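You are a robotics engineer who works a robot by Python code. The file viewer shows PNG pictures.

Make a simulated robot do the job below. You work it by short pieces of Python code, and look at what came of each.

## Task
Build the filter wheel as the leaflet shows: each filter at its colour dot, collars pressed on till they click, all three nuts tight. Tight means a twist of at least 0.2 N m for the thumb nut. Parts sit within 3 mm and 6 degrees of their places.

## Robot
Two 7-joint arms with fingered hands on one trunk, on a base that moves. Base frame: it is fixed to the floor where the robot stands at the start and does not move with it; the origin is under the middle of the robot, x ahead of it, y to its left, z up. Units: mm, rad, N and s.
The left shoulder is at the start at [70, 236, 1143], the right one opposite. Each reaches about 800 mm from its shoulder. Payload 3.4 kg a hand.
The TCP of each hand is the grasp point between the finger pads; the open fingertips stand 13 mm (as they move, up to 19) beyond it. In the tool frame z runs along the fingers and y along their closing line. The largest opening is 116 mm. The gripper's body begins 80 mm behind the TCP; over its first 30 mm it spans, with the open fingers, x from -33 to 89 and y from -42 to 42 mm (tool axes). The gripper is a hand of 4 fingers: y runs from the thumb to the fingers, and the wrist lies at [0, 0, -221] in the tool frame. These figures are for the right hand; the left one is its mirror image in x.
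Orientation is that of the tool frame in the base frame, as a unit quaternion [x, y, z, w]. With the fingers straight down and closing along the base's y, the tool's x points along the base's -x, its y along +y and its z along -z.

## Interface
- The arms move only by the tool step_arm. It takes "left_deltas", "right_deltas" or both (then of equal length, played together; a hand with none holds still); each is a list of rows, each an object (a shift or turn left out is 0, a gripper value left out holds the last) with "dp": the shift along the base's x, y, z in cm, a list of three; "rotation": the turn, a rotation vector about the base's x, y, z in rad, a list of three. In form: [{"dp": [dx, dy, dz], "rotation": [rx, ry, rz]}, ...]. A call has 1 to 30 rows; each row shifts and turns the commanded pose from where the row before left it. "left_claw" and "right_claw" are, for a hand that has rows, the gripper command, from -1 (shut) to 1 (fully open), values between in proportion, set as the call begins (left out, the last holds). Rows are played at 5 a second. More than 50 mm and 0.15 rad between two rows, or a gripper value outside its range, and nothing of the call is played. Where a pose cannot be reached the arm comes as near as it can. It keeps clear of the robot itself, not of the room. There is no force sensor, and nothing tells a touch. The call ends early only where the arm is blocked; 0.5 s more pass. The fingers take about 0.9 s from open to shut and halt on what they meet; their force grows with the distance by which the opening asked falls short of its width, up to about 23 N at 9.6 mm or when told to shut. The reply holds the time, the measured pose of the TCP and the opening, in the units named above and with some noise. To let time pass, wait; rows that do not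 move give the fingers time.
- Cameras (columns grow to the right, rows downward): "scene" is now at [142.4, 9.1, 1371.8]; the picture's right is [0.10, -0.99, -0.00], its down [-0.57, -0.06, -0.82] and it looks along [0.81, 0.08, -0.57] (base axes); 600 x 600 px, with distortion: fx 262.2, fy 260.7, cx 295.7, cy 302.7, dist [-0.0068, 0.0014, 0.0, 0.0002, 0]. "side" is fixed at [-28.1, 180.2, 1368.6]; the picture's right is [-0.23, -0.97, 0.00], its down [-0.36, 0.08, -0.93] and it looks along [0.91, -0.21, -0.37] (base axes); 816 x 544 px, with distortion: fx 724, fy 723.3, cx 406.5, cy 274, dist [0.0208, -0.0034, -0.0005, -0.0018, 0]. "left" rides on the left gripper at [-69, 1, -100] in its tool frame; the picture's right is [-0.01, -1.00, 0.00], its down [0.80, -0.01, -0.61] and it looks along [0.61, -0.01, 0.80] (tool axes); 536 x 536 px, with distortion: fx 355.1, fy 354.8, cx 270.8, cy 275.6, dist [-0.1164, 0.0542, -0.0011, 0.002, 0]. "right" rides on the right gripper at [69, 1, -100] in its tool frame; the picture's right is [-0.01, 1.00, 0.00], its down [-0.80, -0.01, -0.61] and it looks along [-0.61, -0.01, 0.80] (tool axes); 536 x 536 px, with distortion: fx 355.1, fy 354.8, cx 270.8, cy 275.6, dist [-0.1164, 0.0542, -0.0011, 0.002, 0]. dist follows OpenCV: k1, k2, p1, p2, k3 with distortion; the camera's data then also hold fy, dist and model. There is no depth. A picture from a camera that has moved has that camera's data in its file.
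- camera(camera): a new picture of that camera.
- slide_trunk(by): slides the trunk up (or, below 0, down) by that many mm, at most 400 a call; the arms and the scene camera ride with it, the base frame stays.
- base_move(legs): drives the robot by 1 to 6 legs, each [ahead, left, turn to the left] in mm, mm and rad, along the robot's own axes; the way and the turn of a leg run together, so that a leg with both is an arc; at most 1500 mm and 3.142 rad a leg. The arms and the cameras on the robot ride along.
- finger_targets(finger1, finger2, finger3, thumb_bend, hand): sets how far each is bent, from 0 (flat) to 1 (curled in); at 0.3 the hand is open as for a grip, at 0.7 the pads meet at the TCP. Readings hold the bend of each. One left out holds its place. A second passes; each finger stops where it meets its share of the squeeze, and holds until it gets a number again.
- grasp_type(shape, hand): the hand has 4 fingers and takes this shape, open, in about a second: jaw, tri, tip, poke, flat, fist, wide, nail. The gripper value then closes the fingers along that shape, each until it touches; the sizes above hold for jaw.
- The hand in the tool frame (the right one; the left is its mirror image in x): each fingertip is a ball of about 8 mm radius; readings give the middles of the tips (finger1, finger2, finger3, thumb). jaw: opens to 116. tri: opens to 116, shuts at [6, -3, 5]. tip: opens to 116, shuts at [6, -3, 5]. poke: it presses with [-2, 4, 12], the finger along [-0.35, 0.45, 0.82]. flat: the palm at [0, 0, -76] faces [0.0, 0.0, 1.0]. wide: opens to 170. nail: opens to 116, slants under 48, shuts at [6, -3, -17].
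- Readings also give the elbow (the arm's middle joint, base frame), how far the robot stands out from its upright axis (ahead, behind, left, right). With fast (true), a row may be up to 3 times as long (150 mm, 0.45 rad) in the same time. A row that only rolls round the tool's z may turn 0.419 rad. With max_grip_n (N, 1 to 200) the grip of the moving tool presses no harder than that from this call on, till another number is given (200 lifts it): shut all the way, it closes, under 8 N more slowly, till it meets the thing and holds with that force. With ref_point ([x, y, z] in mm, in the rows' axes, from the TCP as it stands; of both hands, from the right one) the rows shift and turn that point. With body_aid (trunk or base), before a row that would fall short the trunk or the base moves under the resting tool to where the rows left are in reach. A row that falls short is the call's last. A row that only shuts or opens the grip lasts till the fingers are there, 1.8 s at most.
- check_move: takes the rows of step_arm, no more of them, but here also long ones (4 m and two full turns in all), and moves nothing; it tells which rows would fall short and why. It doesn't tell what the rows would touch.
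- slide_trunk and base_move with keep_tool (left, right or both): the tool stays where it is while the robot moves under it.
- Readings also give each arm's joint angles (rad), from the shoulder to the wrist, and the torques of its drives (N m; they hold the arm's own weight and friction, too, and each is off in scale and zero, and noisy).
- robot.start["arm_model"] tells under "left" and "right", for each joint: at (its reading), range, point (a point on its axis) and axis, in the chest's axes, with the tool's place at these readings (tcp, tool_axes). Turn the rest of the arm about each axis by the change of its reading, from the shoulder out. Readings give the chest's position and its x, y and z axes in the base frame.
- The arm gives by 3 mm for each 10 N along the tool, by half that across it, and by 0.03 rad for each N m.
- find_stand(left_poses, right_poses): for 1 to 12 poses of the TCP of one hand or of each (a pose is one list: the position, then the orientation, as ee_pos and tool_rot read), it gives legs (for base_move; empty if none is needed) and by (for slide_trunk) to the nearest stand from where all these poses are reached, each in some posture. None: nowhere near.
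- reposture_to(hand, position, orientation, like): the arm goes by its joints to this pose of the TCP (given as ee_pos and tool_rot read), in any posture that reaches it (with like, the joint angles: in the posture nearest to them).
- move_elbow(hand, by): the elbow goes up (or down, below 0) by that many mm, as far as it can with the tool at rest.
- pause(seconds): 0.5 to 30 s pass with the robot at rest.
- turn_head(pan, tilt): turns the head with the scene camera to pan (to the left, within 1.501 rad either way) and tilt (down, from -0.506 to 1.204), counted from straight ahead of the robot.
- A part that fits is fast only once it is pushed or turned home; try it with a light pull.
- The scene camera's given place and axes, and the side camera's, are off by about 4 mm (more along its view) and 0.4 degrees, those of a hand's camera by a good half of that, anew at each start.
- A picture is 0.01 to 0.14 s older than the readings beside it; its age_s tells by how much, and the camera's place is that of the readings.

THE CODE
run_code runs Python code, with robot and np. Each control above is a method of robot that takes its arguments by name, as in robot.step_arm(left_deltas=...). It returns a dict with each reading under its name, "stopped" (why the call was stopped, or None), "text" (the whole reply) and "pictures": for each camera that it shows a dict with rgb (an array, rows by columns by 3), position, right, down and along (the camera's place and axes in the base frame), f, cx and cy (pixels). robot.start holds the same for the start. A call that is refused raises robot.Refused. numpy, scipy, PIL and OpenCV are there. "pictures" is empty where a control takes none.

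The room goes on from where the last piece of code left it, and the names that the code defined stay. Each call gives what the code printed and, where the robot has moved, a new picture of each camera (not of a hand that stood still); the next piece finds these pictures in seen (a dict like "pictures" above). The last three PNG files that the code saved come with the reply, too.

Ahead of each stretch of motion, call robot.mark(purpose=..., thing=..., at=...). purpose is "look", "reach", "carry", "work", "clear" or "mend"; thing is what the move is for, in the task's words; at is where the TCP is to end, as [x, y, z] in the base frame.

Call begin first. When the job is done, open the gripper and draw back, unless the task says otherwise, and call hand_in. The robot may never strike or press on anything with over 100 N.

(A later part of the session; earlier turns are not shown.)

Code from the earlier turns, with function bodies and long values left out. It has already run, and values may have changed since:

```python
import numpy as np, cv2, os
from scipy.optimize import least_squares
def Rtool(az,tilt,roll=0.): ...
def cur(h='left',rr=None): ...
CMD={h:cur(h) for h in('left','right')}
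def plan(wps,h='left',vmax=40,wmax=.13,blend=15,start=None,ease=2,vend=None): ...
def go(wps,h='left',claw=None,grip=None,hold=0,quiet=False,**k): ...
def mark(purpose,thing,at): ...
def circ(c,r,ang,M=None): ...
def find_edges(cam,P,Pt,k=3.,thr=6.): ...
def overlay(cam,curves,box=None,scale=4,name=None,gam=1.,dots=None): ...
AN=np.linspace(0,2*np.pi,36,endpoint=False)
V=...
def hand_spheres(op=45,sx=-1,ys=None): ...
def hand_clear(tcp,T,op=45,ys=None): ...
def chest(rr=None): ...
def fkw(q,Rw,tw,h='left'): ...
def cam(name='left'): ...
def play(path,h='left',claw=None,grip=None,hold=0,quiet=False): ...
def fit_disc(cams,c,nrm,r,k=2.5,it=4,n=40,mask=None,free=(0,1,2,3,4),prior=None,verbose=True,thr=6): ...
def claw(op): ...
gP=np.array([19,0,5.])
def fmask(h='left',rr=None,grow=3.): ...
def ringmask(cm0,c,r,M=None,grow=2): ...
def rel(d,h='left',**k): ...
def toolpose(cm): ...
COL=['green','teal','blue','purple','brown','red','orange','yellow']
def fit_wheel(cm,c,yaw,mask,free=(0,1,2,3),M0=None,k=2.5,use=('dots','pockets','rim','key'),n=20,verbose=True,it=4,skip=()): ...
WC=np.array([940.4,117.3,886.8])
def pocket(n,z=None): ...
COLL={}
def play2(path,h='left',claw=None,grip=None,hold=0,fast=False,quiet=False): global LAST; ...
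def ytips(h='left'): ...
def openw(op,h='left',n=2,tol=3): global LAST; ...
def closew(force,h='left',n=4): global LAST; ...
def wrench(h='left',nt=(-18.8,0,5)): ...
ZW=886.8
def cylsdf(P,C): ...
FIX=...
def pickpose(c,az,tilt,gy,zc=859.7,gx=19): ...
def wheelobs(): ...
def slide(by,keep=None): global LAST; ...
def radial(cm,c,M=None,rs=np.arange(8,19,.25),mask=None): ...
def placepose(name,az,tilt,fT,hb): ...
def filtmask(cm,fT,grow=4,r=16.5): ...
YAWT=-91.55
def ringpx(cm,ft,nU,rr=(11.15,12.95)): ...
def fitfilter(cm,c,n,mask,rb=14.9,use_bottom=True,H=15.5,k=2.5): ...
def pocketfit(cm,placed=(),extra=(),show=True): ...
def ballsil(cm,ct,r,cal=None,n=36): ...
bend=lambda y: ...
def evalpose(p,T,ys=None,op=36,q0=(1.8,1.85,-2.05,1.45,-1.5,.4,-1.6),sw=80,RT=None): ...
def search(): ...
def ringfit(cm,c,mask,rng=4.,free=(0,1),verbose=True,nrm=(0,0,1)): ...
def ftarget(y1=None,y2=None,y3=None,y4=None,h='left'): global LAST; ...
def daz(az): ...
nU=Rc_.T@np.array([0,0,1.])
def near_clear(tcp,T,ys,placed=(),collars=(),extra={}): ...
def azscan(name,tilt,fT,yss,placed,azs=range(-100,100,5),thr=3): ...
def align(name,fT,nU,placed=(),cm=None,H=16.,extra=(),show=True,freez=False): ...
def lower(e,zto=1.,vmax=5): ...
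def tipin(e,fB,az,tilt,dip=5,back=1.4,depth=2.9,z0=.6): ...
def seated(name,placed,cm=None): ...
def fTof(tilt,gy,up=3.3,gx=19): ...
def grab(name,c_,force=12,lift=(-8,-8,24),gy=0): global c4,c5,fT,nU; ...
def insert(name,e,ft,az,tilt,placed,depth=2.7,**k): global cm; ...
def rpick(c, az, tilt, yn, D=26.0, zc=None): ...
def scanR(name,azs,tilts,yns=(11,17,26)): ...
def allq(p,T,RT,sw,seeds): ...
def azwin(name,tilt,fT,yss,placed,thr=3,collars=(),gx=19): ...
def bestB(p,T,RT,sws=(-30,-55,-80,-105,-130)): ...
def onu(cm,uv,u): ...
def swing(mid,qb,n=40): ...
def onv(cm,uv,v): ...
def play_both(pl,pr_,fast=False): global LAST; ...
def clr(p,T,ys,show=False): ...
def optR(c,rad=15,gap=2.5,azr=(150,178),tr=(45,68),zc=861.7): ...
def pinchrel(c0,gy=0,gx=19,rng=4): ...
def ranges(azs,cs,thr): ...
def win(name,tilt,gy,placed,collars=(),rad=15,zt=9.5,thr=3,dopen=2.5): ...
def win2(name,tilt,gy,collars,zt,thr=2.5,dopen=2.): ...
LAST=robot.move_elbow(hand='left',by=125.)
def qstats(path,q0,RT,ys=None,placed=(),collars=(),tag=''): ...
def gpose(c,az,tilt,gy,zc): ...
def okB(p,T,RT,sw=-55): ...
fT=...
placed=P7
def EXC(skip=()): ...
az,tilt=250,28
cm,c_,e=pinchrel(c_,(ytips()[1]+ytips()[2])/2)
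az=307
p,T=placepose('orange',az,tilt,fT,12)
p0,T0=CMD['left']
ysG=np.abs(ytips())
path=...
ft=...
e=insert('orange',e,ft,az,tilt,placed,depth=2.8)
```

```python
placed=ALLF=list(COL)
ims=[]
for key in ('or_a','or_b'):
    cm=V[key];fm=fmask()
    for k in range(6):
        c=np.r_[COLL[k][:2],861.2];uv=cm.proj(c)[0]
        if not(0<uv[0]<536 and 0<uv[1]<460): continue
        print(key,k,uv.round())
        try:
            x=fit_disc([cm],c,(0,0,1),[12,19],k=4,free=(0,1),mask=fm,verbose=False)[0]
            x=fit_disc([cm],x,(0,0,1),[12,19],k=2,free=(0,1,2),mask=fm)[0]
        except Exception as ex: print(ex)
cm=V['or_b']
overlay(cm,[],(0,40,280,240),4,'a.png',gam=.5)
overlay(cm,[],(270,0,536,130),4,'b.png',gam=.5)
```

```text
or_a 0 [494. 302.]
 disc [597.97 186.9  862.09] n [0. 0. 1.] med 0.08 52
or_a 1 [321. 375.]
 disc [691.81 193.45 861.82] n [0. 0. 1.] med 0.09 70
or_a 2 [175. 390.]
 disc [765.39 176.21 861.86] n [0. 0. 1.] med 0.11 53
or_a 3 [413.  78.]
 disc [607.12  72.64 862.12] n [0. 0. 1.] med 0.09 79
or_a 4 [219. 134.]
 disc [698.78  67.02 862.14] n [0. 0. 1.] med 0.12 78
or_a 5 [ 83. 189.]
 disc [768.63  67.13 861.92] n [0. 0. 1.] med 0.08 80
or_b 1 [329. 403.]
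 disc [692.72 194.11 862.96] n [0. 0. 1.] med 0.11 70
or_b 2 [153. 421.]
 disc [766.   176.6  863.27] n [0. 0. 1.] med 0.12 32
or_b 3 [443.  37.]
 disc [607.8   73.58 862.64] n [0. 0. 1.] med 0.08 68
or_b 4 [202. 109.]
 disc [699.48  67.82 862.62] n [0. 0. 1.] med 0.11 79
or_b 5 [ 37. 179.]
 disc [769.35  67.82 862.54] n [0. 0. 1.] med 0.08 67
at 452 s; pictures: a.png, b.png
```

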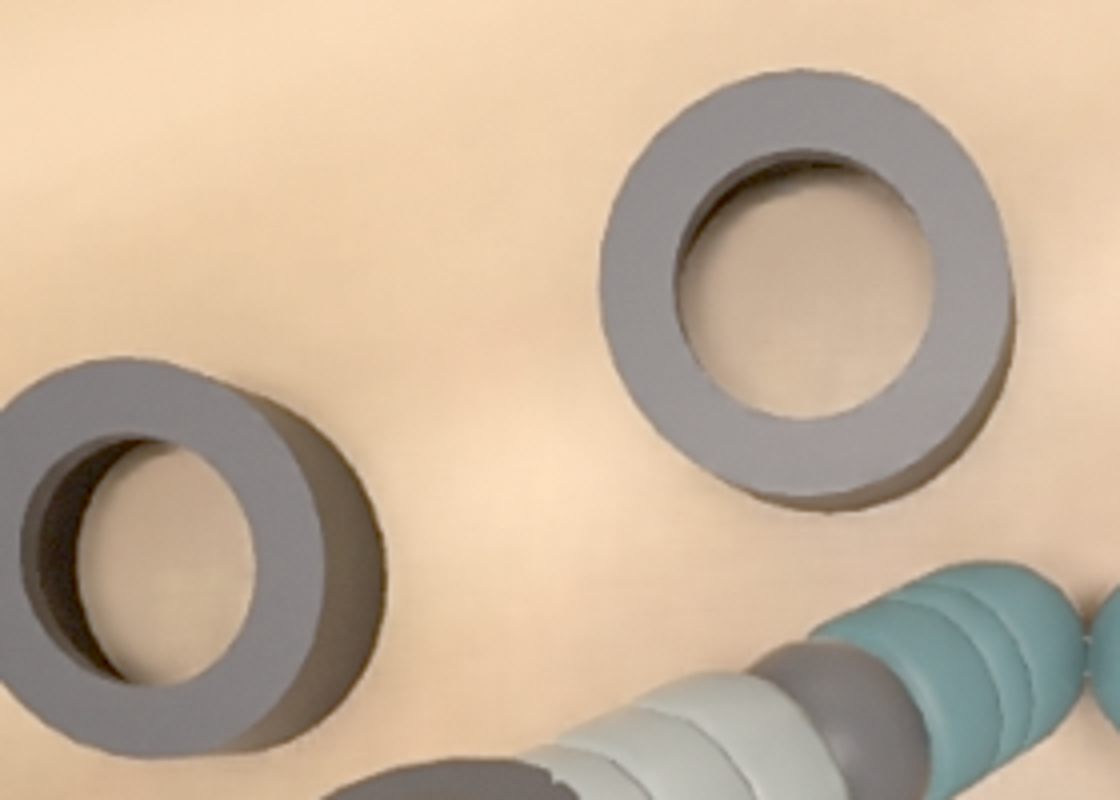

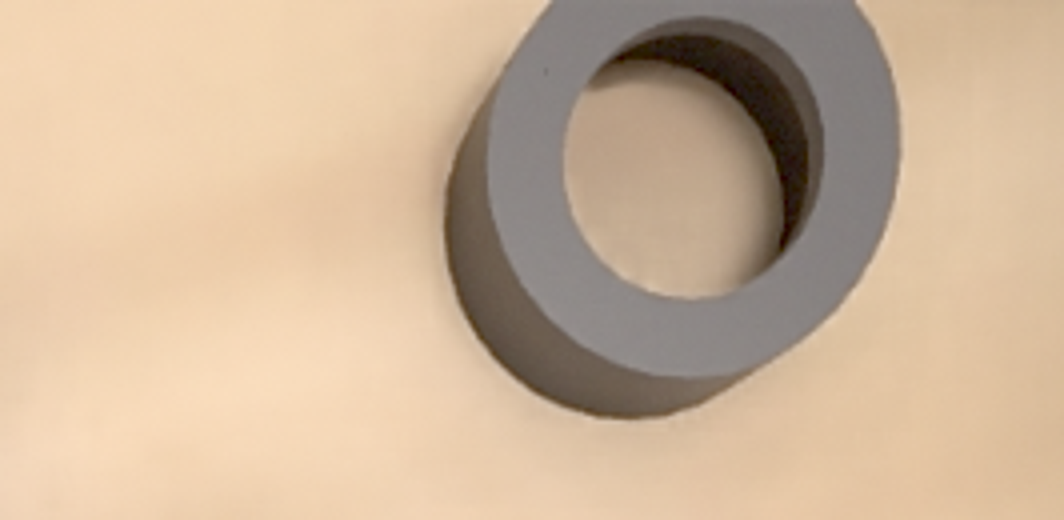

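```python
def fitarc(cm,c,r,z,a0,a1,free,k=2.):
    x=np.array([r,z],float);an=np.linspace(a0,a1,20)
    for i in range(4):
        P=lambda x,an:circ(np.r_[c[:2],x[1]],x[0],an)
        e,nn,ok=find_edges(cm,P(x,an),P(x,an+.01),k,2)
        def res(y):
            xx=x.copy();xx[free]=y;return ((cm.proj(P(xx,an[ok]))-e[ok])*nn[ok]).sum(1)
        s=least_squares(res,x[free],loss='cauchy',f_scale=.3);x[free]=s.x
    return x.round(2),round(float(np.median(np.abs(s.fun))),2),int(ok.sum())
for key,k in (('or_b',3),('or_b',5),('or_a',3),('or_a',5)):
    cm=V[key];c=np.r_[COLL[k][:2],862.2];c=fit_disc([cm],c,(0,0,1),[12,19],k=3,free=(0,1,2),verbose=False)[0]
    o=cm.pose()[1];a=np.arctan2(*(o-c)[[1,0]])
    print(key,k,c.round(2),'r top',fitarc(cm,c,19,c[2],a-1,a+1,[0]),fitarc(cm,c,12,c[2],a-1,a+1,[0]))
    zb=fitarc(cm,c,19,c[2]-13,a-.9,a+.9,[1]);print(' h',c[2]-zb[0][1],zb)
    zl=fitarc(cm,c,12,c[2]-3,a+np.pi-.7,a+np.pi+.7,[1],k=1.5);print(' lip',c[2]-zl[0][1],zl)
    print(' bore',fitarc(cm,c,15.3,zb[0][1],a+np.pi-.5,a+np.pi+.5,[0]))
```

```text
or_b 3 [607.8   73.58 862.64] r top (array([ 19.  , 862.64]), 0.1, 20) (array([ 12.  , 862.64]), 0.05, 20)
 h 12.873904586545336 (array([ 19.  , 849.77]), 0.06, 20)
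 lip 2.493904586545341 (array([ 12.  , 860.15]), 0.05, 20)
 bore (array([ 15.33, 849.77]), 0.06, 20)
or_b 5 [769.35  67.82 862.54] r top (array([ 18.99, 862.54]), 0.05, 19) (array([ 12.01, 862.54]), 0.1, 20)
 h 12.82307532137429 (array([ 19.  , 849.72]), 0.04, 20)
 lip 2.483075321374372 (array([ 12.  , 860.06]), 0.08, 20)
 bore (array([ 15.37, 849.72]), 0.04, 20)
or_a 3 [607.12  72.64 862.12] r top (array([ 19.02, 862.12]), 0.12, 19) (array([ 11.99, 862.12]), 0.07, 20)
 h 12.690129639693737 (array([ 19.  , 849.43]), 0.08, 20)
 lip 2.4501296396937278 (array([ 12.  , 859.67]), 0.06, 20)
 bore (array([ 15.3 , 849.43]), 0.06, 20)
or_a 5 [768.63  67.13 861.92] r top (array([ 19.03, 861.92]), 0.05, 18) (array([ 12.  , 861.92]), 0.09, 20)
 h 12.637262001305999 (array([ 19.  , 849.28]), 0.08, 20)
 lip 2.437262001305953 (array([ 12.  , 859.48]), 0.07, 19)
 bore (array([ 15.3 , 849.28]), 0.06, 20)
at 452 s; pictures: none, as the robot has not moved
```

```python
CH=12.7
def near_clear(tcp,T,ys,placed=(),collars=(),extra={}):
    H=hand_spheres(45,-1,ys);Pw=H[:,:3]@T.T+tcp;C=dict(FIX);C.update(extra)
    for n in placed: C[n]=(*pocket(n)[:2],15,ZW+10)
    for n in collars: C['c'+n]=(*pocket(n)[:2],19,ZW+CH)
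    d=cylsdf(Pw,list(C.values()))-H[:,3,None];j=d.min(0).argmin()
    return round(float(d.min()),1),list(C)[j]
def win3(name,tilt,gy,collars,sym=False,zt=10.2,thr=2.5,dopen=2.):
    pl=[n for n in ALLF if n!=name and n not in collars];rad=19
    o=rad+8+dopen
    yss=[[6,rad+5.5+gy,rad+5.5-gy,6],[o if sym else 8,o+gy,o-gy,o if sym else 8]];azs=list(range(0,360,4));cs=[]
    for az in azs:
        T=Rtool(az,tilt);p=np.r_[pocket(name)[:2],ZW+zt]-T@np.array([19,gy,5.]);cs.append(min(near_clear(p,T,ys,pl,collars)[0] for ys in yss))
    return ranges(azs,cs,thr)
for name in COL:
    oth=[n for n in COL if n!=name]
    print(name,round((YAWT+22.5+45*COL.index(name))%360))
    for tl in (25,):
        print('   sym ',win3(name,tl,0,oth,True))
        for gy in (-9,0,9): print('  ',gy,win3(name,tl,gy,oth))
```

```text
green 291
   sym  [32..40] best 36:5 [184..188] best 188:4
   -9 [36..44] best 36:4 [180..192] best 188:6
   0 [32..44] best 36:6 [180..188] best 184:5
   9 [28..44] best 36:6 [180..188] best 184:5
teal 336
   sym  [228..232] best 232:5
   -9 [80..88] best 84:5 [224..236] best 232:6
   0 [224..232] best 232:5
   9 [224..232] best 228:5
blue 21
   sym  [124..132] best 124:5
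   -9 [124..132] best 128:5
   0 [124..132] best 128:5
   9 [120..132] best 124:6 [268..276] best 272:4
purple 66
   sym  [168..176] best 172:5 [316..324] best 320:5
   -9 [172..180] best 172:5 [312..328] best 320:6
   0 [168..180] best 172:6 [312..324] best 320:6
   9 [164..180] best 168:6 [312..320] best 320:5
brown 111
   sym  [0..8] best 8:4 [212..220] best 216:5
   -9 [0..12] best 8:6 [216..224] best 216:5
   0 [0..8] best 4:5 [212..224] best 216:6
   9 [0..8] best 4:5 [208..224] best 216:6
red 156
   sym  [48..52] best 52:5
   -9 [44..56] best 52:6 [260..268] best 264:5
   0 [44..52] best 52:5
   9 [44..52] best 48:5
orange 201
   sym  [304..308] best 304:5
   -9 [304..312] best 308:5
   0 [304..312] best 308:5
   9 [88..96] best 92:4 [300..312] best 304:6
yellow 246
   sym  [136..144] best 140:5 [348..356] best 352:4
   -9 [0..0] best 0:3 [132..148] best 140:6 [352..356] best 352:5
   0 [0..0] best 0:3 [132..144] best 140:6 [348..356] best 352:6
   9 [0..0] best 0:3 [132..140] best 140:5 [344..356] best 348:6
at 452 s; pictures: none, as the robot has not moved
```

```python
for k,v in {0:(597.9,186.9),1:(691.8,193.5),2:(765.4,176.2),3:(607.1,72.6),4:(698.8,67.0),5:(768.7,67.1)}.items(): COLL[k]=np.r_[v,861.9]
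cm=V['cR_a'];c=fit_disc([cm],np.r_[1112,203,861.9],(0,0,1),[12,19],k=5,free=(0,1))[0];c=fit_disc([cm],c,(0,0,1),[12,19],k=2,free=(0,1,2))[0];COLL['R']=np.r_[c[:2]+[.5,1],861.9]
def EXC(skip=()):
    d={'c%s'%k:(v[0],v[1],19,861.9) for k,v in COLL.items() if k not in skip};d['wheel']=(940.35,117.25,80,886.8);return d
def cpick(c,az,tilt,hb=10.6,gy=0): return pickpose(c,az,tilt,gy,zc=849.2+hb)
RT=chest();ysO=[31]*4
for k in (0,1,2,3,4,5,'R'):
    out=[]
    for az in range(80,330,15):
        p,T=cpick(COLL[k],az,25)
        hc=hand_clear(p,T,ys=ysO)['obs'];nc=near_clear(p,T,ysO,ALLF,extra=EXC([k]))
        out.append(f'{az}:{hc:.0f}/{nc[0]:.0f}{nc[1]}/{okB(p,T,RT)}')
    print(k,' '.join(out))
```

```text
disc [1113.54  204.07  861.9 ] n [0. 0. 1.] med 0.12 73
 disc [1113.71  203.74  861.32] n [0. 0. 1.] med 0.08 72
0 80:7/35c1/-1 95:2/28c1/0.1 110:8/26c1/0.4 125:15/29c1/0.77 140:18/36c1/0.81 155:12/42c3/0.84 170:10/40c3/0.87 185:9/44c3/0.87 200:14/50c3/0.84 215:13/44c1/0.68 230:6/34c1/-1 245:2/28c1/-1 260:7/26c1/-1 275:2/29c1/-1 290:7/35c1/-1 305:4/28c1/-1 320:-2/24c1/-1
1 80:18/14c2/-1 95:24/14c2/0.18 110:21/18c2/0.51 125:16/24c2/0.82 140:15/24c0/0.79 155:16/26c0/0.76 170:20/33c0/0.74 185:15/40c2/0.73 200:12/30c2/0.7 215:12/21c2/0.67 230:16/16c2/0.55 245:23/13c2/-1 260:32/15c2/-1 275:31/19c2/-1 290:32/12c2/-1 305:27/9c2/-1 320:19/12c2/-1
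2 80:14/15c1/-1 95:21/19c1/0.22 110:20/12c1/0.59 125:13/9c1/0.72 140:7/9sL/0.7 155:13/14sL/0.69 170:20/22sL/0.67 185:22/16c1/0.66 200:15/10c1/0.65 215:11/10c1/0.64 230:18/14c1/0.61 245:12/13pL/0.49 260:15/14c1/0.4 275:25/14c1/0.34 290:28/18c1/0.32 305:36/24c1/0.34 320:43/34c1/0.37
3 80:4/29c4/-1 95:-1/25c4/-1 110:5/25c4/-1 125:-1/30c4/0.24 140:9/39c4/0.55 155:23/47c0/0.59 170:34/51c0/0.66 185:29/44c0/0.75 200:17/40c0/0.82 215:13/38c4/0.82 230:1/29c4/0.8 245:1/25c4/0.77 260:2/25c4/0.68 275:0/30c4/0.58 290:4/29c4/0.5 305:8/23c4/0.42 320:4/22c4/0.31
4 80:71/13c5/-1 95:68/9c5/-1 110:71/10c5/0.01 125:68/14c5/0.34 140:69/22c5/0.38 155:76/27c3/0.44 170:72/36c3/0.51 185:63/34c3/0.6 200:58/26c3/0.7 215:62/22c3/0.78 230:72/17c5/0.8 245:76/11c5/0.82 260:71/9c5/0.71 275:67/11c5/0.63 290:71/14c5/0.56 305:68/8c5/0.53 320:69/7c5/0.51
5 80:22/9c4/-1 95:13/11c4/-1 110:7/7pL/0.18 125:11/8c4/0.28 140:7/7c4/0.34 155:8/9pL/0.41 170:16/16c4/0.49 185:15/17sL/0.58 200:12/11c4/0.67 215:2/4sL/0.69 230:6/7c4/0.71 245:15/12c4/0.73 260:17/13c4/0.69 275:12/9c4/0.62 290:6/7pL/0.57 305:11/12pL/0.54 320:7/8pL/0.54
R 80:42/42sR/0.47 95:46/45pR/0.46 110:39/38pR/0.45 125:36/34pR/0.44 140:41/38pR/0.42 155:36/35pR/-1 170:39/36pR/-1 185:48/45pR/-1 200:53/51pR/-1 215:59/57pR/-1 230:65/64wheel/-1 245:60/60pR/-1 260:53/53pR/-1 275:50/49pR/-1 290:39/39pR/-1 305:36/35pR/-1 320:41/38pR/-1
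at 452 s; pictures: none, as the robot has not moved
```

```python
done=[];used=[]
def cfit(cm,c0,k=5,free=(0,1,2),nrm=(0,0,1),verbose=True):
    fm=fmask(grow=1.5)
    c=fit_disc([cm],np.array(c0,float),nrm,[12,19],k=k,free=(0,1),mask=fm,verbose=False,thr=4)[0]
    return fit_disc([cm],c,nrm,[12,19],k=1.8,free=free,mask=fm,verbose=verbose,thr=4)
def cshow(cm,c,name='a.png',M=None,extra=[]):
    uv=cm.proj(c)[0];return overlay(cm,[circ(c,12,AN,M),circ(c,19,AN,M)]+extra,(uv[0]-80,uv[1]-80,uv[0]+80,uv[1]+80),4,name,gam=.55)
def crel(c0,gy=0,k=4):
    cm=cam('left');pc,Rc_=toolpose(cm);c_,_=cfit(cm,c0,k=k)
    e=c_-(pc+Rc_@np.array([19,gy,5.]));y_=Rc_[:,1];d_=np.cross(y_,[0,0,1]);d_/=np.linalg.norm(d_)
    print('collar top rel. pinch: along',round(e@d_,2),'y',round(e@y_,2),'up',round(e[2],2),'| tool',pc.round(1),'tips',ytips());return cm,c_,e
def pathinfo(path,ys,skip=()):
    ex=EXC(list(used)+list(skip));pl=[n for n in ALLF if n not in done]
    print('near',[near_clear(a,b,ys,pl,done,extra=ex)[0] for a,b in path]);print('obs',[round(hand_clear(a,b,ys=ys)['obs']) for a,b in path])
    return qstats(path,np.array(LAST['left_joint angles']),chest())
az,tilt,kc=298,25,2
p,T=cpick(COLL[kc],az,tilt);p0,T0=CMD['left']
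pa=plan([p0+[0,0,52],(p0+[-25,8,82],Rtool(305,27)),(p+[18,-15,112],Rtool(300,25)),(p+[0,0,70],T),(p+[0,0,30],T)],vmax=40)
pathinfo(pa,[8,35,17,8]);pathinfo(pa,ysO)
```

```text
near [0.1, 7.8, 22.8, 29.1, 24.6, 35.0, 38.5, 40.7, 33.6, 19.9]
obs [7, 15, 29, 28, 21, 32, 36, 39, 39, 39]
 n 10 jm 0.17(q6) err 0.2 arm 92 q [2.06 1.17 1.74 0.8  0.96 1.72 1.53] elbow [ 853.  -22. 1177.]
near [-1.5, 5.4, 25.3, 34.0, 30.9, 36.0, 35.7, 34.6, 32.9, 22.4]
obs [7, 18, 34, 33, 30, 34, 33, 32, 32, 32]
 n 10 jm 0.17(q6) err 0.2 arm 92 q [2.06 1.17 1.74 0.8  0.96 1.72 1.53] elbow [ 853.  -22. 1177.]
at 452 s; pictures: none, as the robot has not moved
```

```python
mark('reach','collar',p)
play2(pa,hold=1)
cm=cam('left');c_,_=cfit(cm,COLL[kc]);cshow(cm,c_);print(toolpose(cm)[0],CMD['left'][0],ytips())
```

```text
t=454.0 tcp [772.  163.3 902.1] err [-0.5  0.4 -0.3] [-5.  1. -5.] open 1.4 q [2.04 1.18 1.76 0.79 0.96 1.72 1.54] elb [ 852.  -22. 1176.] cz 1144.7
 disc [765.63 176.33 861.05] n [0. 0. 1.] med 0.19 72
[772.91 164.44 902.16] [772.49 162.86 902.36] [  8.   36.4 -17.6  -8.2]
at 454 s; pictures: scene, left, side, a.png
```

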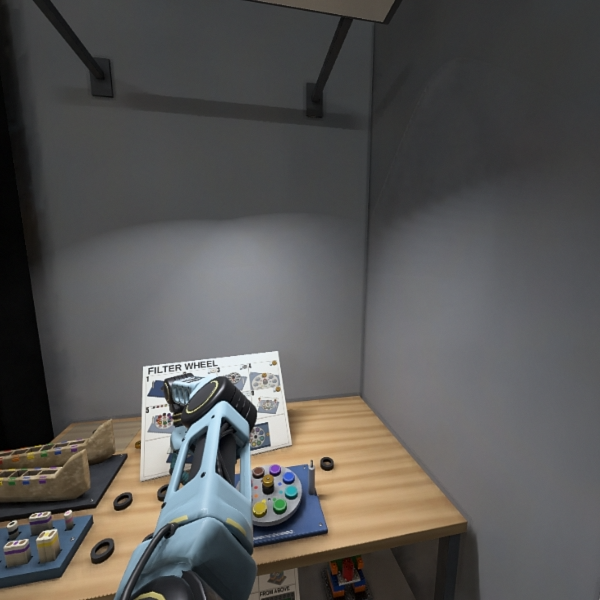

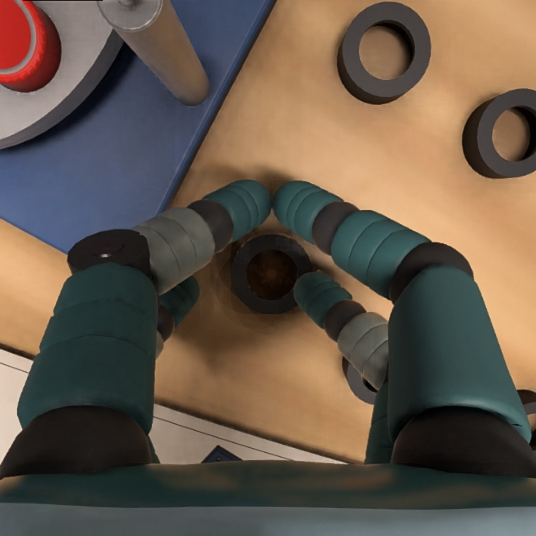

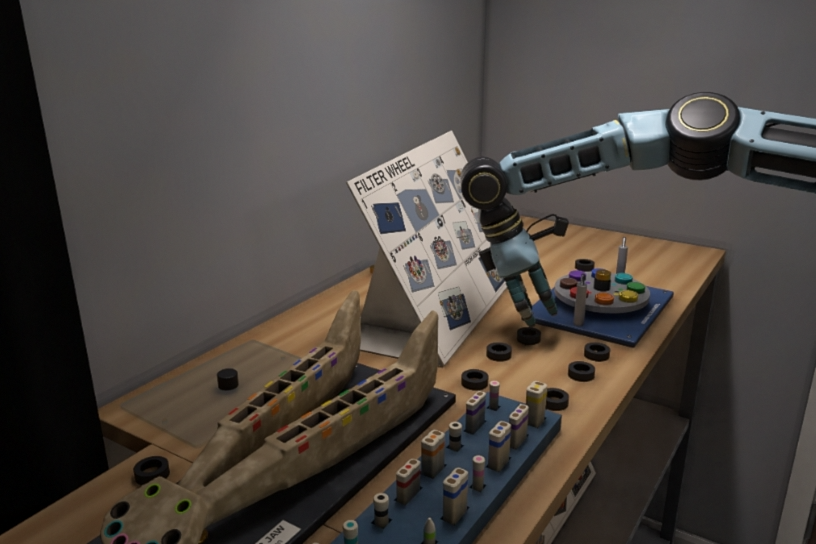

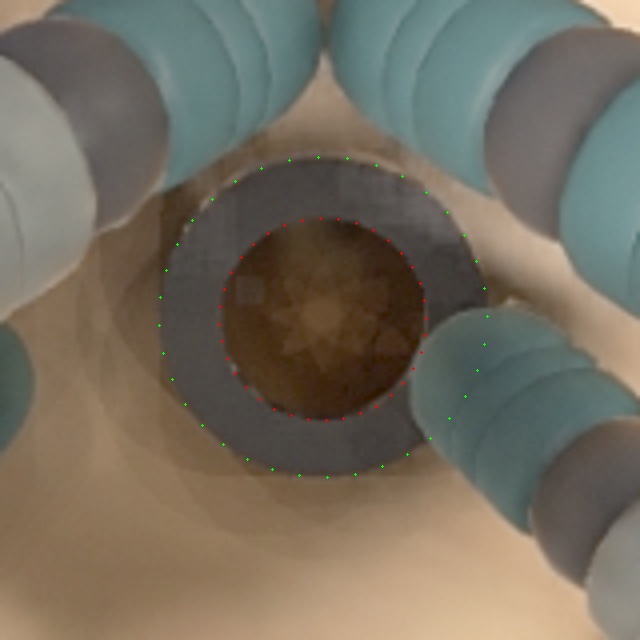

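```python
off=CMD['left'][0]-toolpose(cm)[0]
c_[2]=861.6
p,T=pickpose(c_,az,tilt,0,zc=c_[2]-1.9)
go([(p+.6*off+[0,0,14],T),(p+.6*off+[0,0,-.5],T)],vmax=9,hold=2,blend=4,claw=claw(46))
cm,c_,e=crel(c_);cshow(cm,c_)
```

```text
t=455.7 tcp [771.8 161.9 872.7] err [-0.7 -0.1  0.8] [-3.  3. -5.] open 45.5 q [1.98 1.22 1.89 0.78 0.92 1.65 1.55] elb [ 850.  -19. 1162.] cz 1144.7
 disc [765.08 177.03 862.18] n [0. 0. 1.] med 0.22 77
collar top rel. pinch: along -0.56 y -0.1 up 1.73 | tool [772.5 163.3 873.1] tips [ 30.7  30.7 -30.8 -30.8]
at 456 s; pictures: scene, left, side, a.png
```

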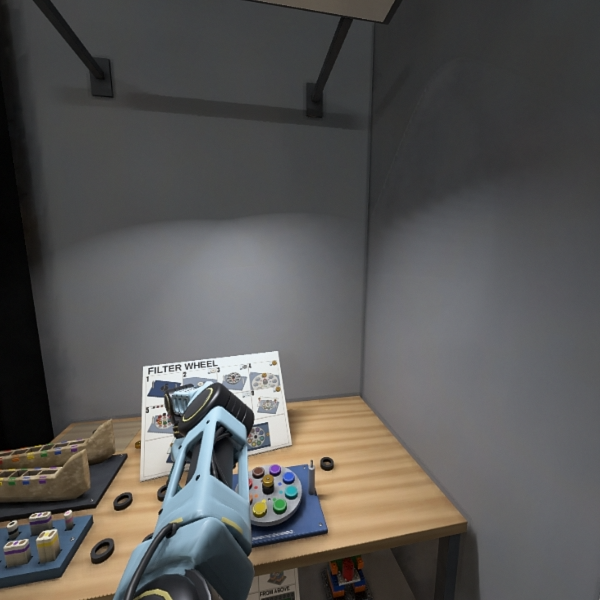

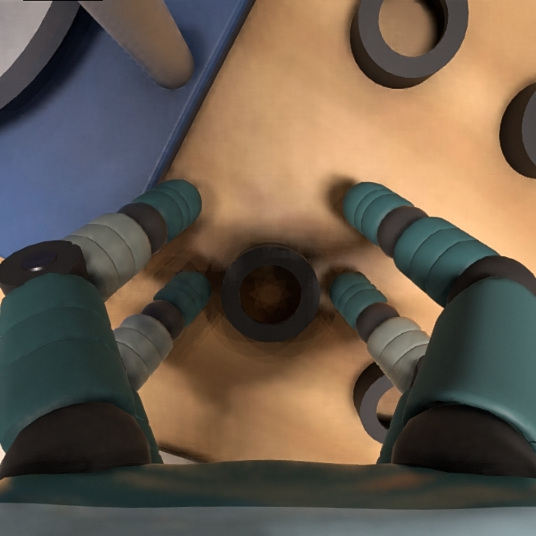

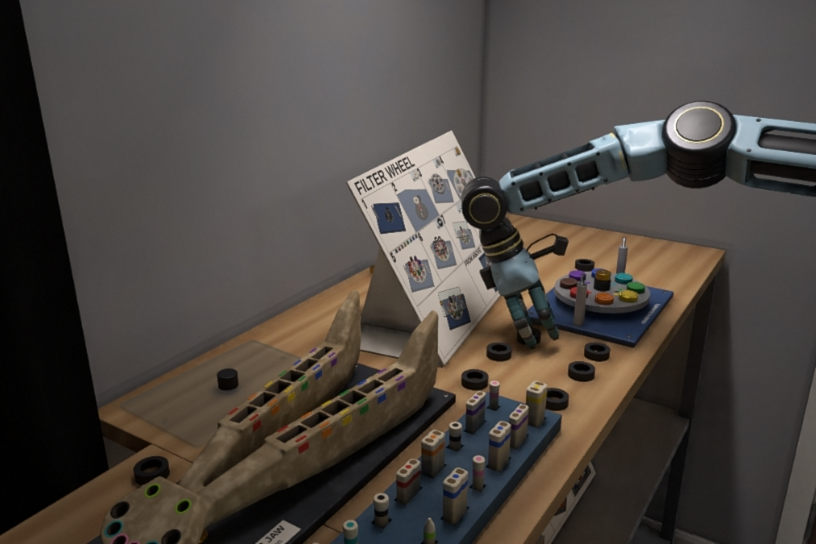

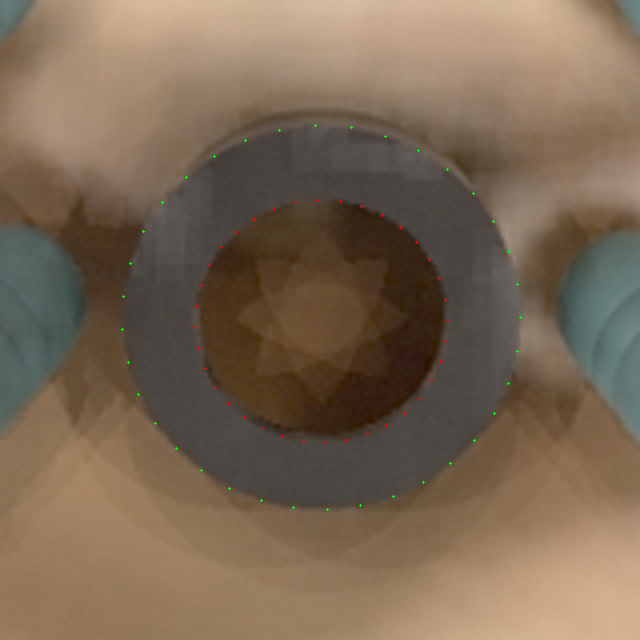

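```python
def cgrab(c_,name,force=200):
    global fT,nU,cm
    closew(force,n=4)
    cm,c_,e=crel(c_);cshow(cm,c_)
    pc,Rc_=toolpose(cm);fT=Rc_.T@(c_-pc);nU=Rc_.T@np.array([0,0,1.]);print(fT,nU)
    mark('carry','collar for the '+name+' filter',pocket(name)+[0,0,20])
def cplace(name,az,tilt,hb):
    T=Rtool(az,tilt);return np.r_[pocket(name)[:2],ZW+hb+CH]-T@fT,T
name='orange';cgrab(c_,name);used.append(kc)
az=305;p,T=cplace(name,az,tilt,20);p0,T0=CMD['left']
pa=plan([p0+[0,0,45],(p0+[20,-18,108],Rtool(300,tilt)),(p+[-14,8,58],Rtool(304,tilt)),(p+[0,0,22],T),(p,T)],vmax=40)
ysG=np.abs(ytips());pathinfo(pa,ysG);print([(a+b@fT).round() for a,b in pa])
```

```text
closed [  4.3  24.5 -21.8  -5.7] 461.5
 disc [765.71 177.97 862.41] n [0. 0. 1.] med 0.19 68
collar top rel. pinch: along -0.95 y 0.81 up 2.05 | tool [772.5 163.4 873. ] tips [  4.3  24.5 -21.8  -5.7]
[18.98  0.81  2.74] [-0.43 -0.   -0.9 ]
near [21.9, 32.3, 39.4, 32.5, 33.2, 27.4, 21.6, 31.9, 17.0, 12.5]
obs [40, 40, 38, 31, 30, 26, 19, 32, 26, 20]
 n 10 jm 0.20(q6) err 0.2 arm 76 q [2.03 0.57 1.75 1.54 1.12 1.61 1.53] elbow [ 992.  -84. 1236.]
[array([766., 177., 861.]), array([766., 177., 875.]), array([767., 175., 908.]), array([777., 166., 942.]), array([792., 154., 969.]), array([823., 136., 973.]), array([855., 117., 976.]), array([880., 102., 964.]), array([888.,  97., 933.]), array([888.,  97., 920.])]
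at 462 s; pictures: scene, left, side, a.png
```

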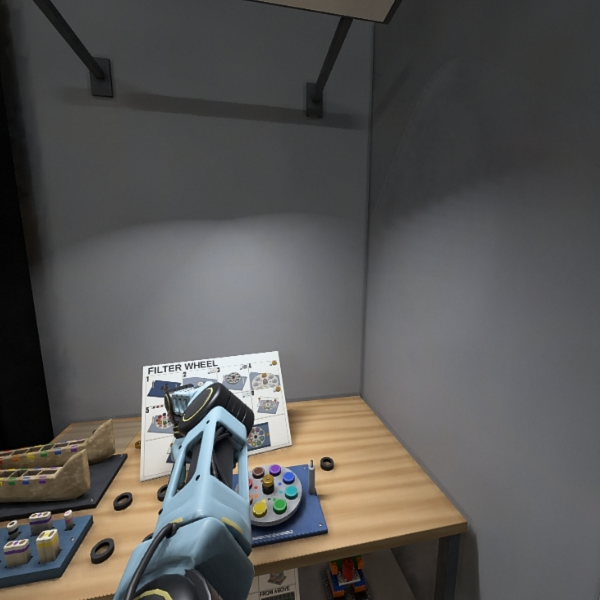

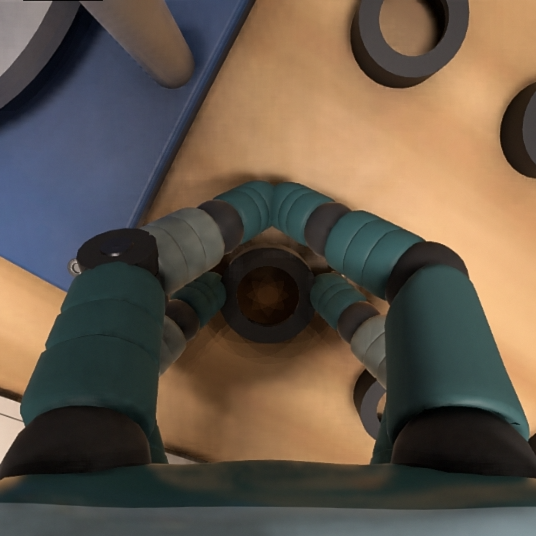

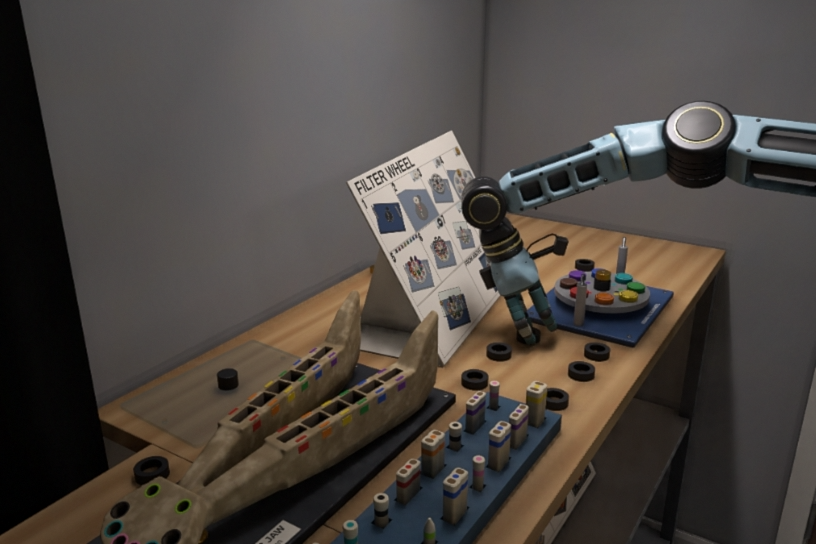

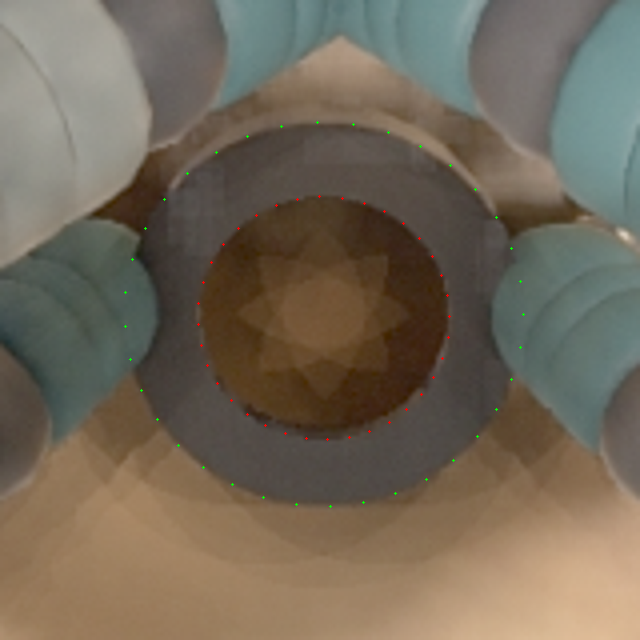

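```python
def pocketfit2(cm,done,extra=(),show=True):
    fm=fmask();ms=[fm]+[ringmask(cm,np.r_[pocket(n)[:2],z],20 if n in done else 16,grow=2) for n in COL for z in (ZW,ZW+6,ZW+(14 if n in done else 10.5))]+[ringmask(cm,[940.35,117.25,z],14,grow=3) for z in (888,895,903,910,917)]+list(extra)
    mk=lambda c_,e:np.all([m(c_,e) for m in ms],0);sk=tuple(range(8))
    x,M,L=fit_wheel(cm,WC,YAWT,mk,k=6,free=(0,1,2,3),it=5,verbose=False,skip=sk,n=30)
    x,M,L=fit_wheel(cm,x[:3],x[3],mk,k=2.5,free=(0,1,2,3),skip=sk,verbose=show,n=30)
    return lambda name:x[:3]+56*np.array([np.cos(np.radians(x[3]+22.5+45*COL.index(name))),np.sin(np.radians(x[3]+22.5+45*COL.index(name))),0])
def calign(name,cm=None,show=True,freez=False):
    cm=cm or cam('left');p_,R_t=toolpose(cm)
    c,_=cfit(cm,p_+R_t@fT,k=3,nrm=R_t@nU,verbose=False);ftz=R_t.T@(c-p_)
    if not freez:
        o=cm.pose()[1];d=c-o;c=o+d*((p_+R_t@fT-o)@(R_t@nU))/(d@(R_t@nU))
    ft=R_t.T@(c-p_);n_=R_t@nU
    PK=pocketfit2(cm,done,extra=[ringmask(cm,c,20,grow=3),ringmask(cm,c-CH*n_,20,grow=3)],show=show);pk=PK(name);e=c-CH*n_-pk
    if show: print('top in tool',ft.round(2),ftz.round(2),'px',cm.proj(c)[0].round(2),'axis',n_.round(3),'bottom rel. wheel',e.round(2),'tool',p_.round(1),'cmd',CMD['left'][0].round(1))
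    cshow(cm,c,extra=[circ(pk+[0,0,9.8],11.15,AN)])
    return cm,e,ft,pk
play(pa,hold=1)
cm,e,ft,pk=calign(name)
```

```text
t=466.0 tcp [897.4  84.8 931.5] err [0.7 1.1 1.5] [-1.  4. -4.] open 10.4 q [2.04 0.57 1.74 1.54 1.11 1.61 1.54] elb [ 992.  -82. 1241.] cz 1144.7
 wheel [939.09 118.16 888.49 -90.99   0.     0.  ] med 0.13 n 85
top in tool [19.01  0.77  2.73] [19.13  0.77  2.87] px [267.58 296.73] axis [ 0.   -0.01  1.  ] bottom rel. wheel [ 1.59  1.08 21.63] tool [897.2  85.  933.3] cmd [896.6  83.7 930. ]
at 466 s; pictures: scene, left, side, a.png
```

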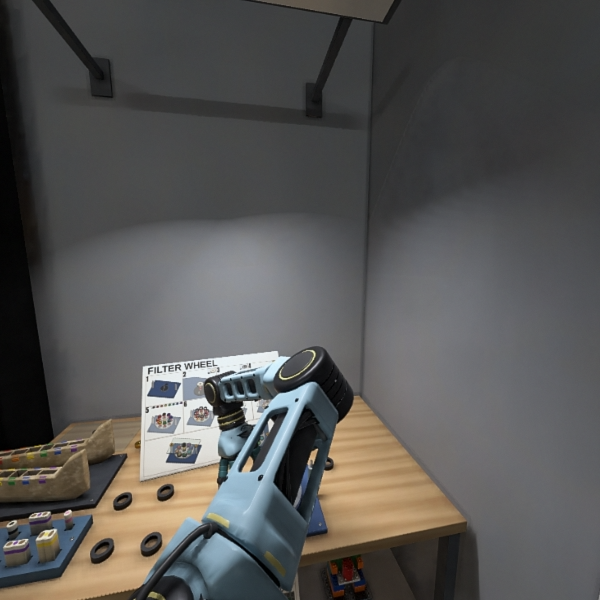

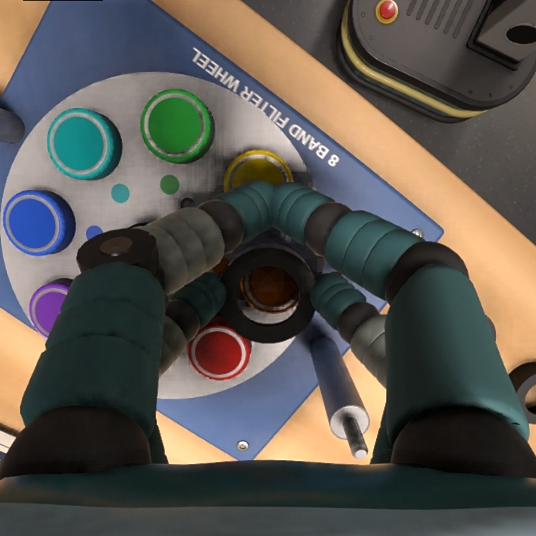

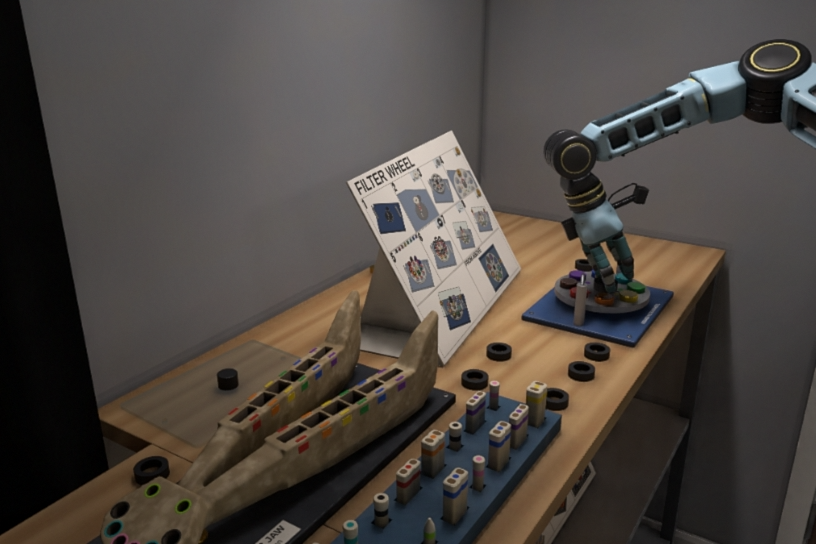

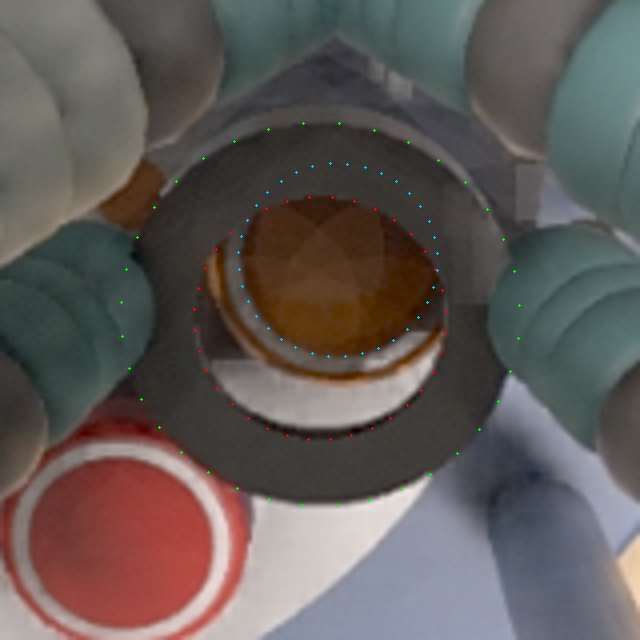

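```python
lower(e,zto=11.2);cm,e,ft,pk=calign(name)
```

```text
t=469.4 tcp [892.8  83.4 920.8] err [-2.3  0.9  1.2] [-1.  3. -6.] open 10.4 q [2.03 0.58 1.76 1.54 1.12 1.59 1.53] elb [ 992.  -78. 1234.] cz 1144.7
 wheel [939.98 118.2  886.68 -91.     0.     0.  ] med 0.13 n 91
top in tool [19.03  0.79  2.72] [19.19  0.79  2.91] px [267.54 296.79] axis [ 0. -0.  1.] bottom rel. wheel [-1.37 -0.09 10.79] tool [895.1  83.9 920.7] cmd [895.   82.6 919.6]
at 470 s; pictures: scene, left, side, a.png
```

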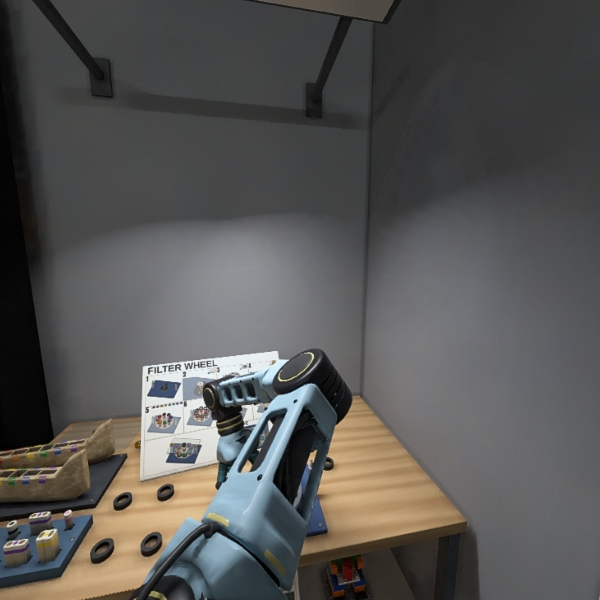

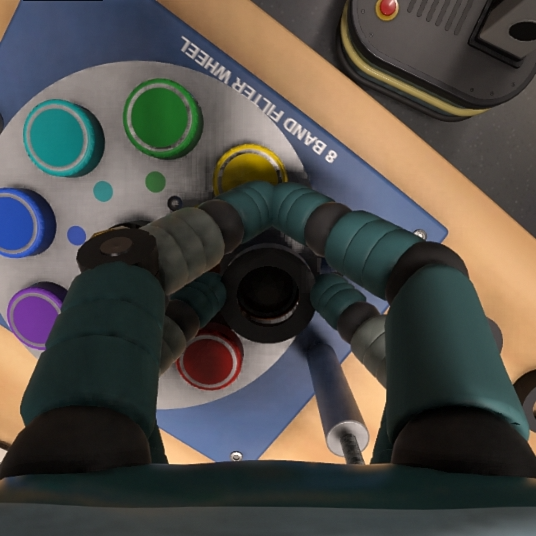

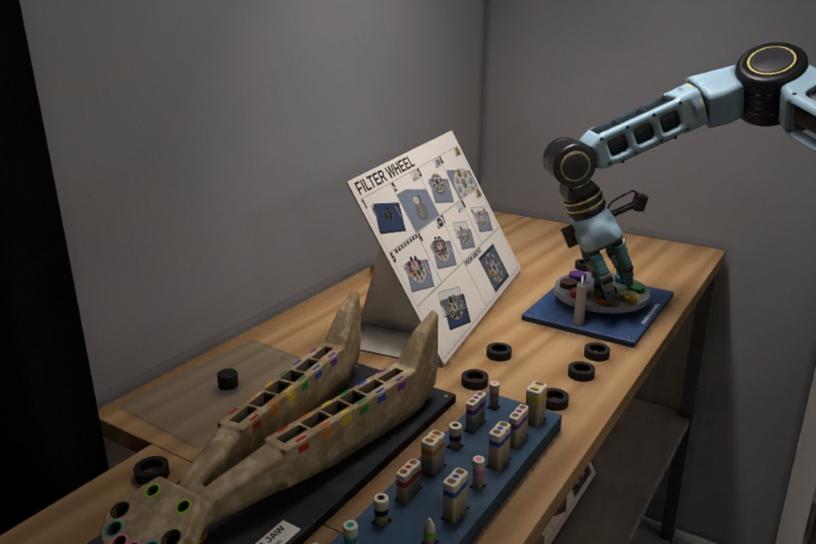

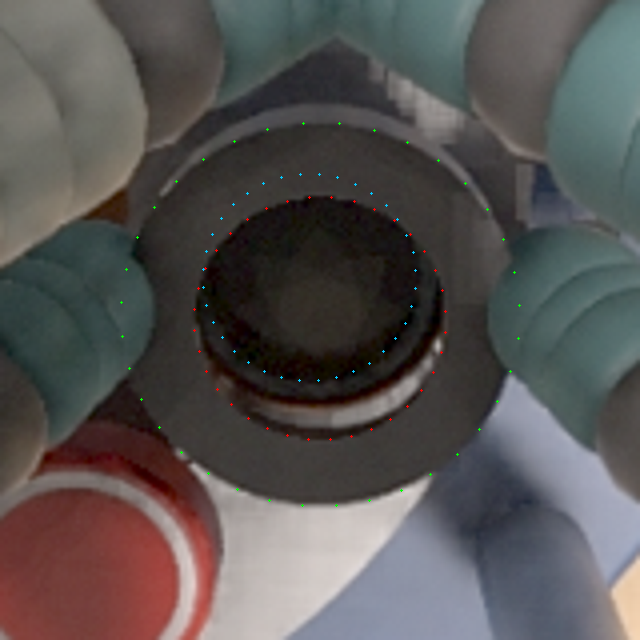

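```python
FT=9.8
def ctipin(e,fB,az,tilt,dip=5,back=1.3,zend=5.,z0=.7):
    c0,R0=CMD['left'];B0=c0+R0@fB-e+[0,0,FT];d=daz(az)
    K=[(back*.7,z0+.6,dip*.55),(back,z0,dip),(back,-.5,dip),(back*.7,-1.2,dip),(0,-1.7,dip),(-.7,-2.1,dip*.9),(-.9,-2.6,dip*.55),(-.5,-3.2,dip*.2),(-.1,-4,0),(0,zend-FT,0)]
    out=[(c0,R0)]
    for s,z,t in K:
        T=Rtool(az,tilt-t);out.append((B0+d*s+[0,0,z]-T@fB,T))
    return out
play(ctipin(e,ft-CH*nU,az,tilt),hold=1);cm,e,ft,pk=calign(name);print(wrench(nt=gP),ytips())
```

```text
t=474.2 tcp [896.2  82.5 914.3] err [-0.2 -0.2  0.5] [ 3.  1. -5.] open 10.4 q [2.02 0.59 1.78 1.54 1.13 1.58 1.52] elb [ 989.  -81. 1228.] cz 1144.7
 wheel [939.58 117.76 887.26 -91.02   0.     0.  ] med 0.11 n 81
top in tool [19.02  0.78  2.72] [19.15  0.78  2.87] px [267.55 296.78] axis [ 0.   -0.01  1.  ] bottom rel. wheel [ 0.46 -0.05  4.66] tool [896.5  83.5 915.1] cmd [896.4  82.7 913.8]
[ 0.72 -1.23 -0.1 ] [  4.3  24.5 -21.8  -5.7]
at 474 s; pictures: scene, left, side, a.png
```

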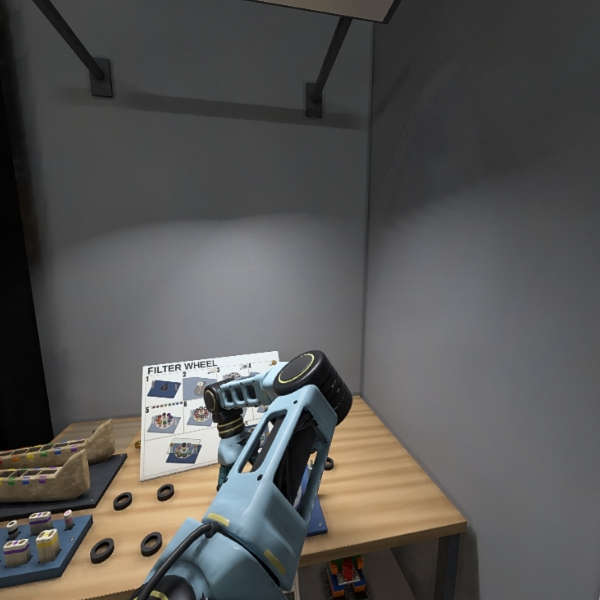

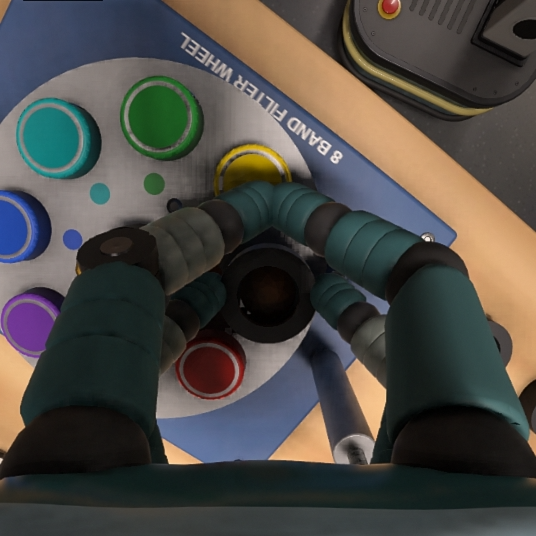

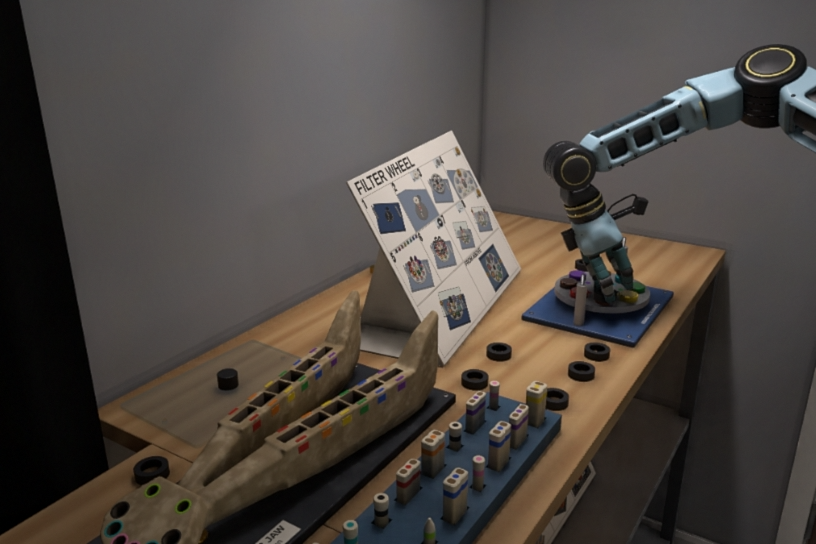

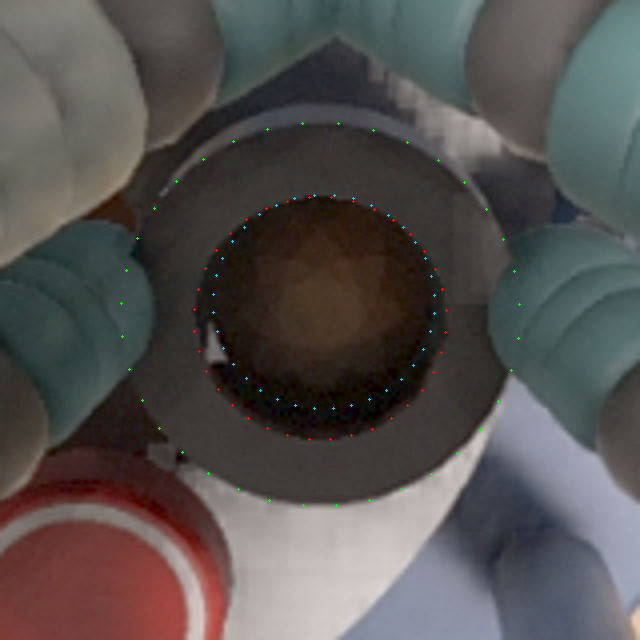

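```python
def force(tau0,h='left',nt=(19,0,5)):
    Rw,tw=chest();q=np.array(LAST[h+'_joint angles']);t,R_,p,a=fkw(q,Rw,tw,h);dt=np.array(LAST[h+'_joint torques'])-tau0
    c=t+R_@np.array(nt,float);A=np.array([np.cross(a[j],(c-p[j])/1000) for j in range(7)]);w=np.array([.3,.3,.5,.5,1,1,1])
    return np.linalg.lstsq(A*w[:,None],dt*w,rcond=None)[0].round(1),dt.round(2)
tau0=np.array(LAST['left_joint torques'])
mark('work','collar on the '+name+' filter',CMD['left'][0]+[0,0,-5])
for dz in (-3,-2,-2):
    rel([0,0,dz],hold=1,quiet=True);cm,e,ft,pk=calign(name,show=False,freez=True)
    print('cmd z',CMD['left'][0][2].round(1),'tool',cur()[0].round(1),'e',e.round(2),'ft',ft.round(2),force(tau0),ytips())
```

```text
cmd z 910.8 tool [894.5  83.6 912.3] e [-0.15 -0.05  1.58] ft [19.07  0.75  2.78] (array([ 0.2, -0.8, -1.1]), array([-0.3 , -0.33,  0.34,  0.54,  0.  ,  0.05,  0.04])) [  4.3  24.5 -21.8  -5.7]
cmd z 908.8 tool [896.   83.  911.1] e [ 0.21 -0.05  0.71] ft [19.05  0.72  2.59] (array([0.4, 0.1, 0.5]), array([ 0.39, -0.25,  0.03, -0.15,  0.06,  0.04,  0.05])) [  4.3  24.5 -21.8  -5.7]
cmd z 906.8 tool [895.8  82.2 909.8] e [-0.17  0.45 -0.49] ft [19.35  0.72  2.52] (array([ 1.3, -1.4, -5.3]), array([-0.22, -0.37,  1.8 ,  0.77, -0.03, -0.13,  0.11])) [  4.3  24.5 -21.8  -5.7]
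at 479 s; pictures: scene, left, side, a.png
```

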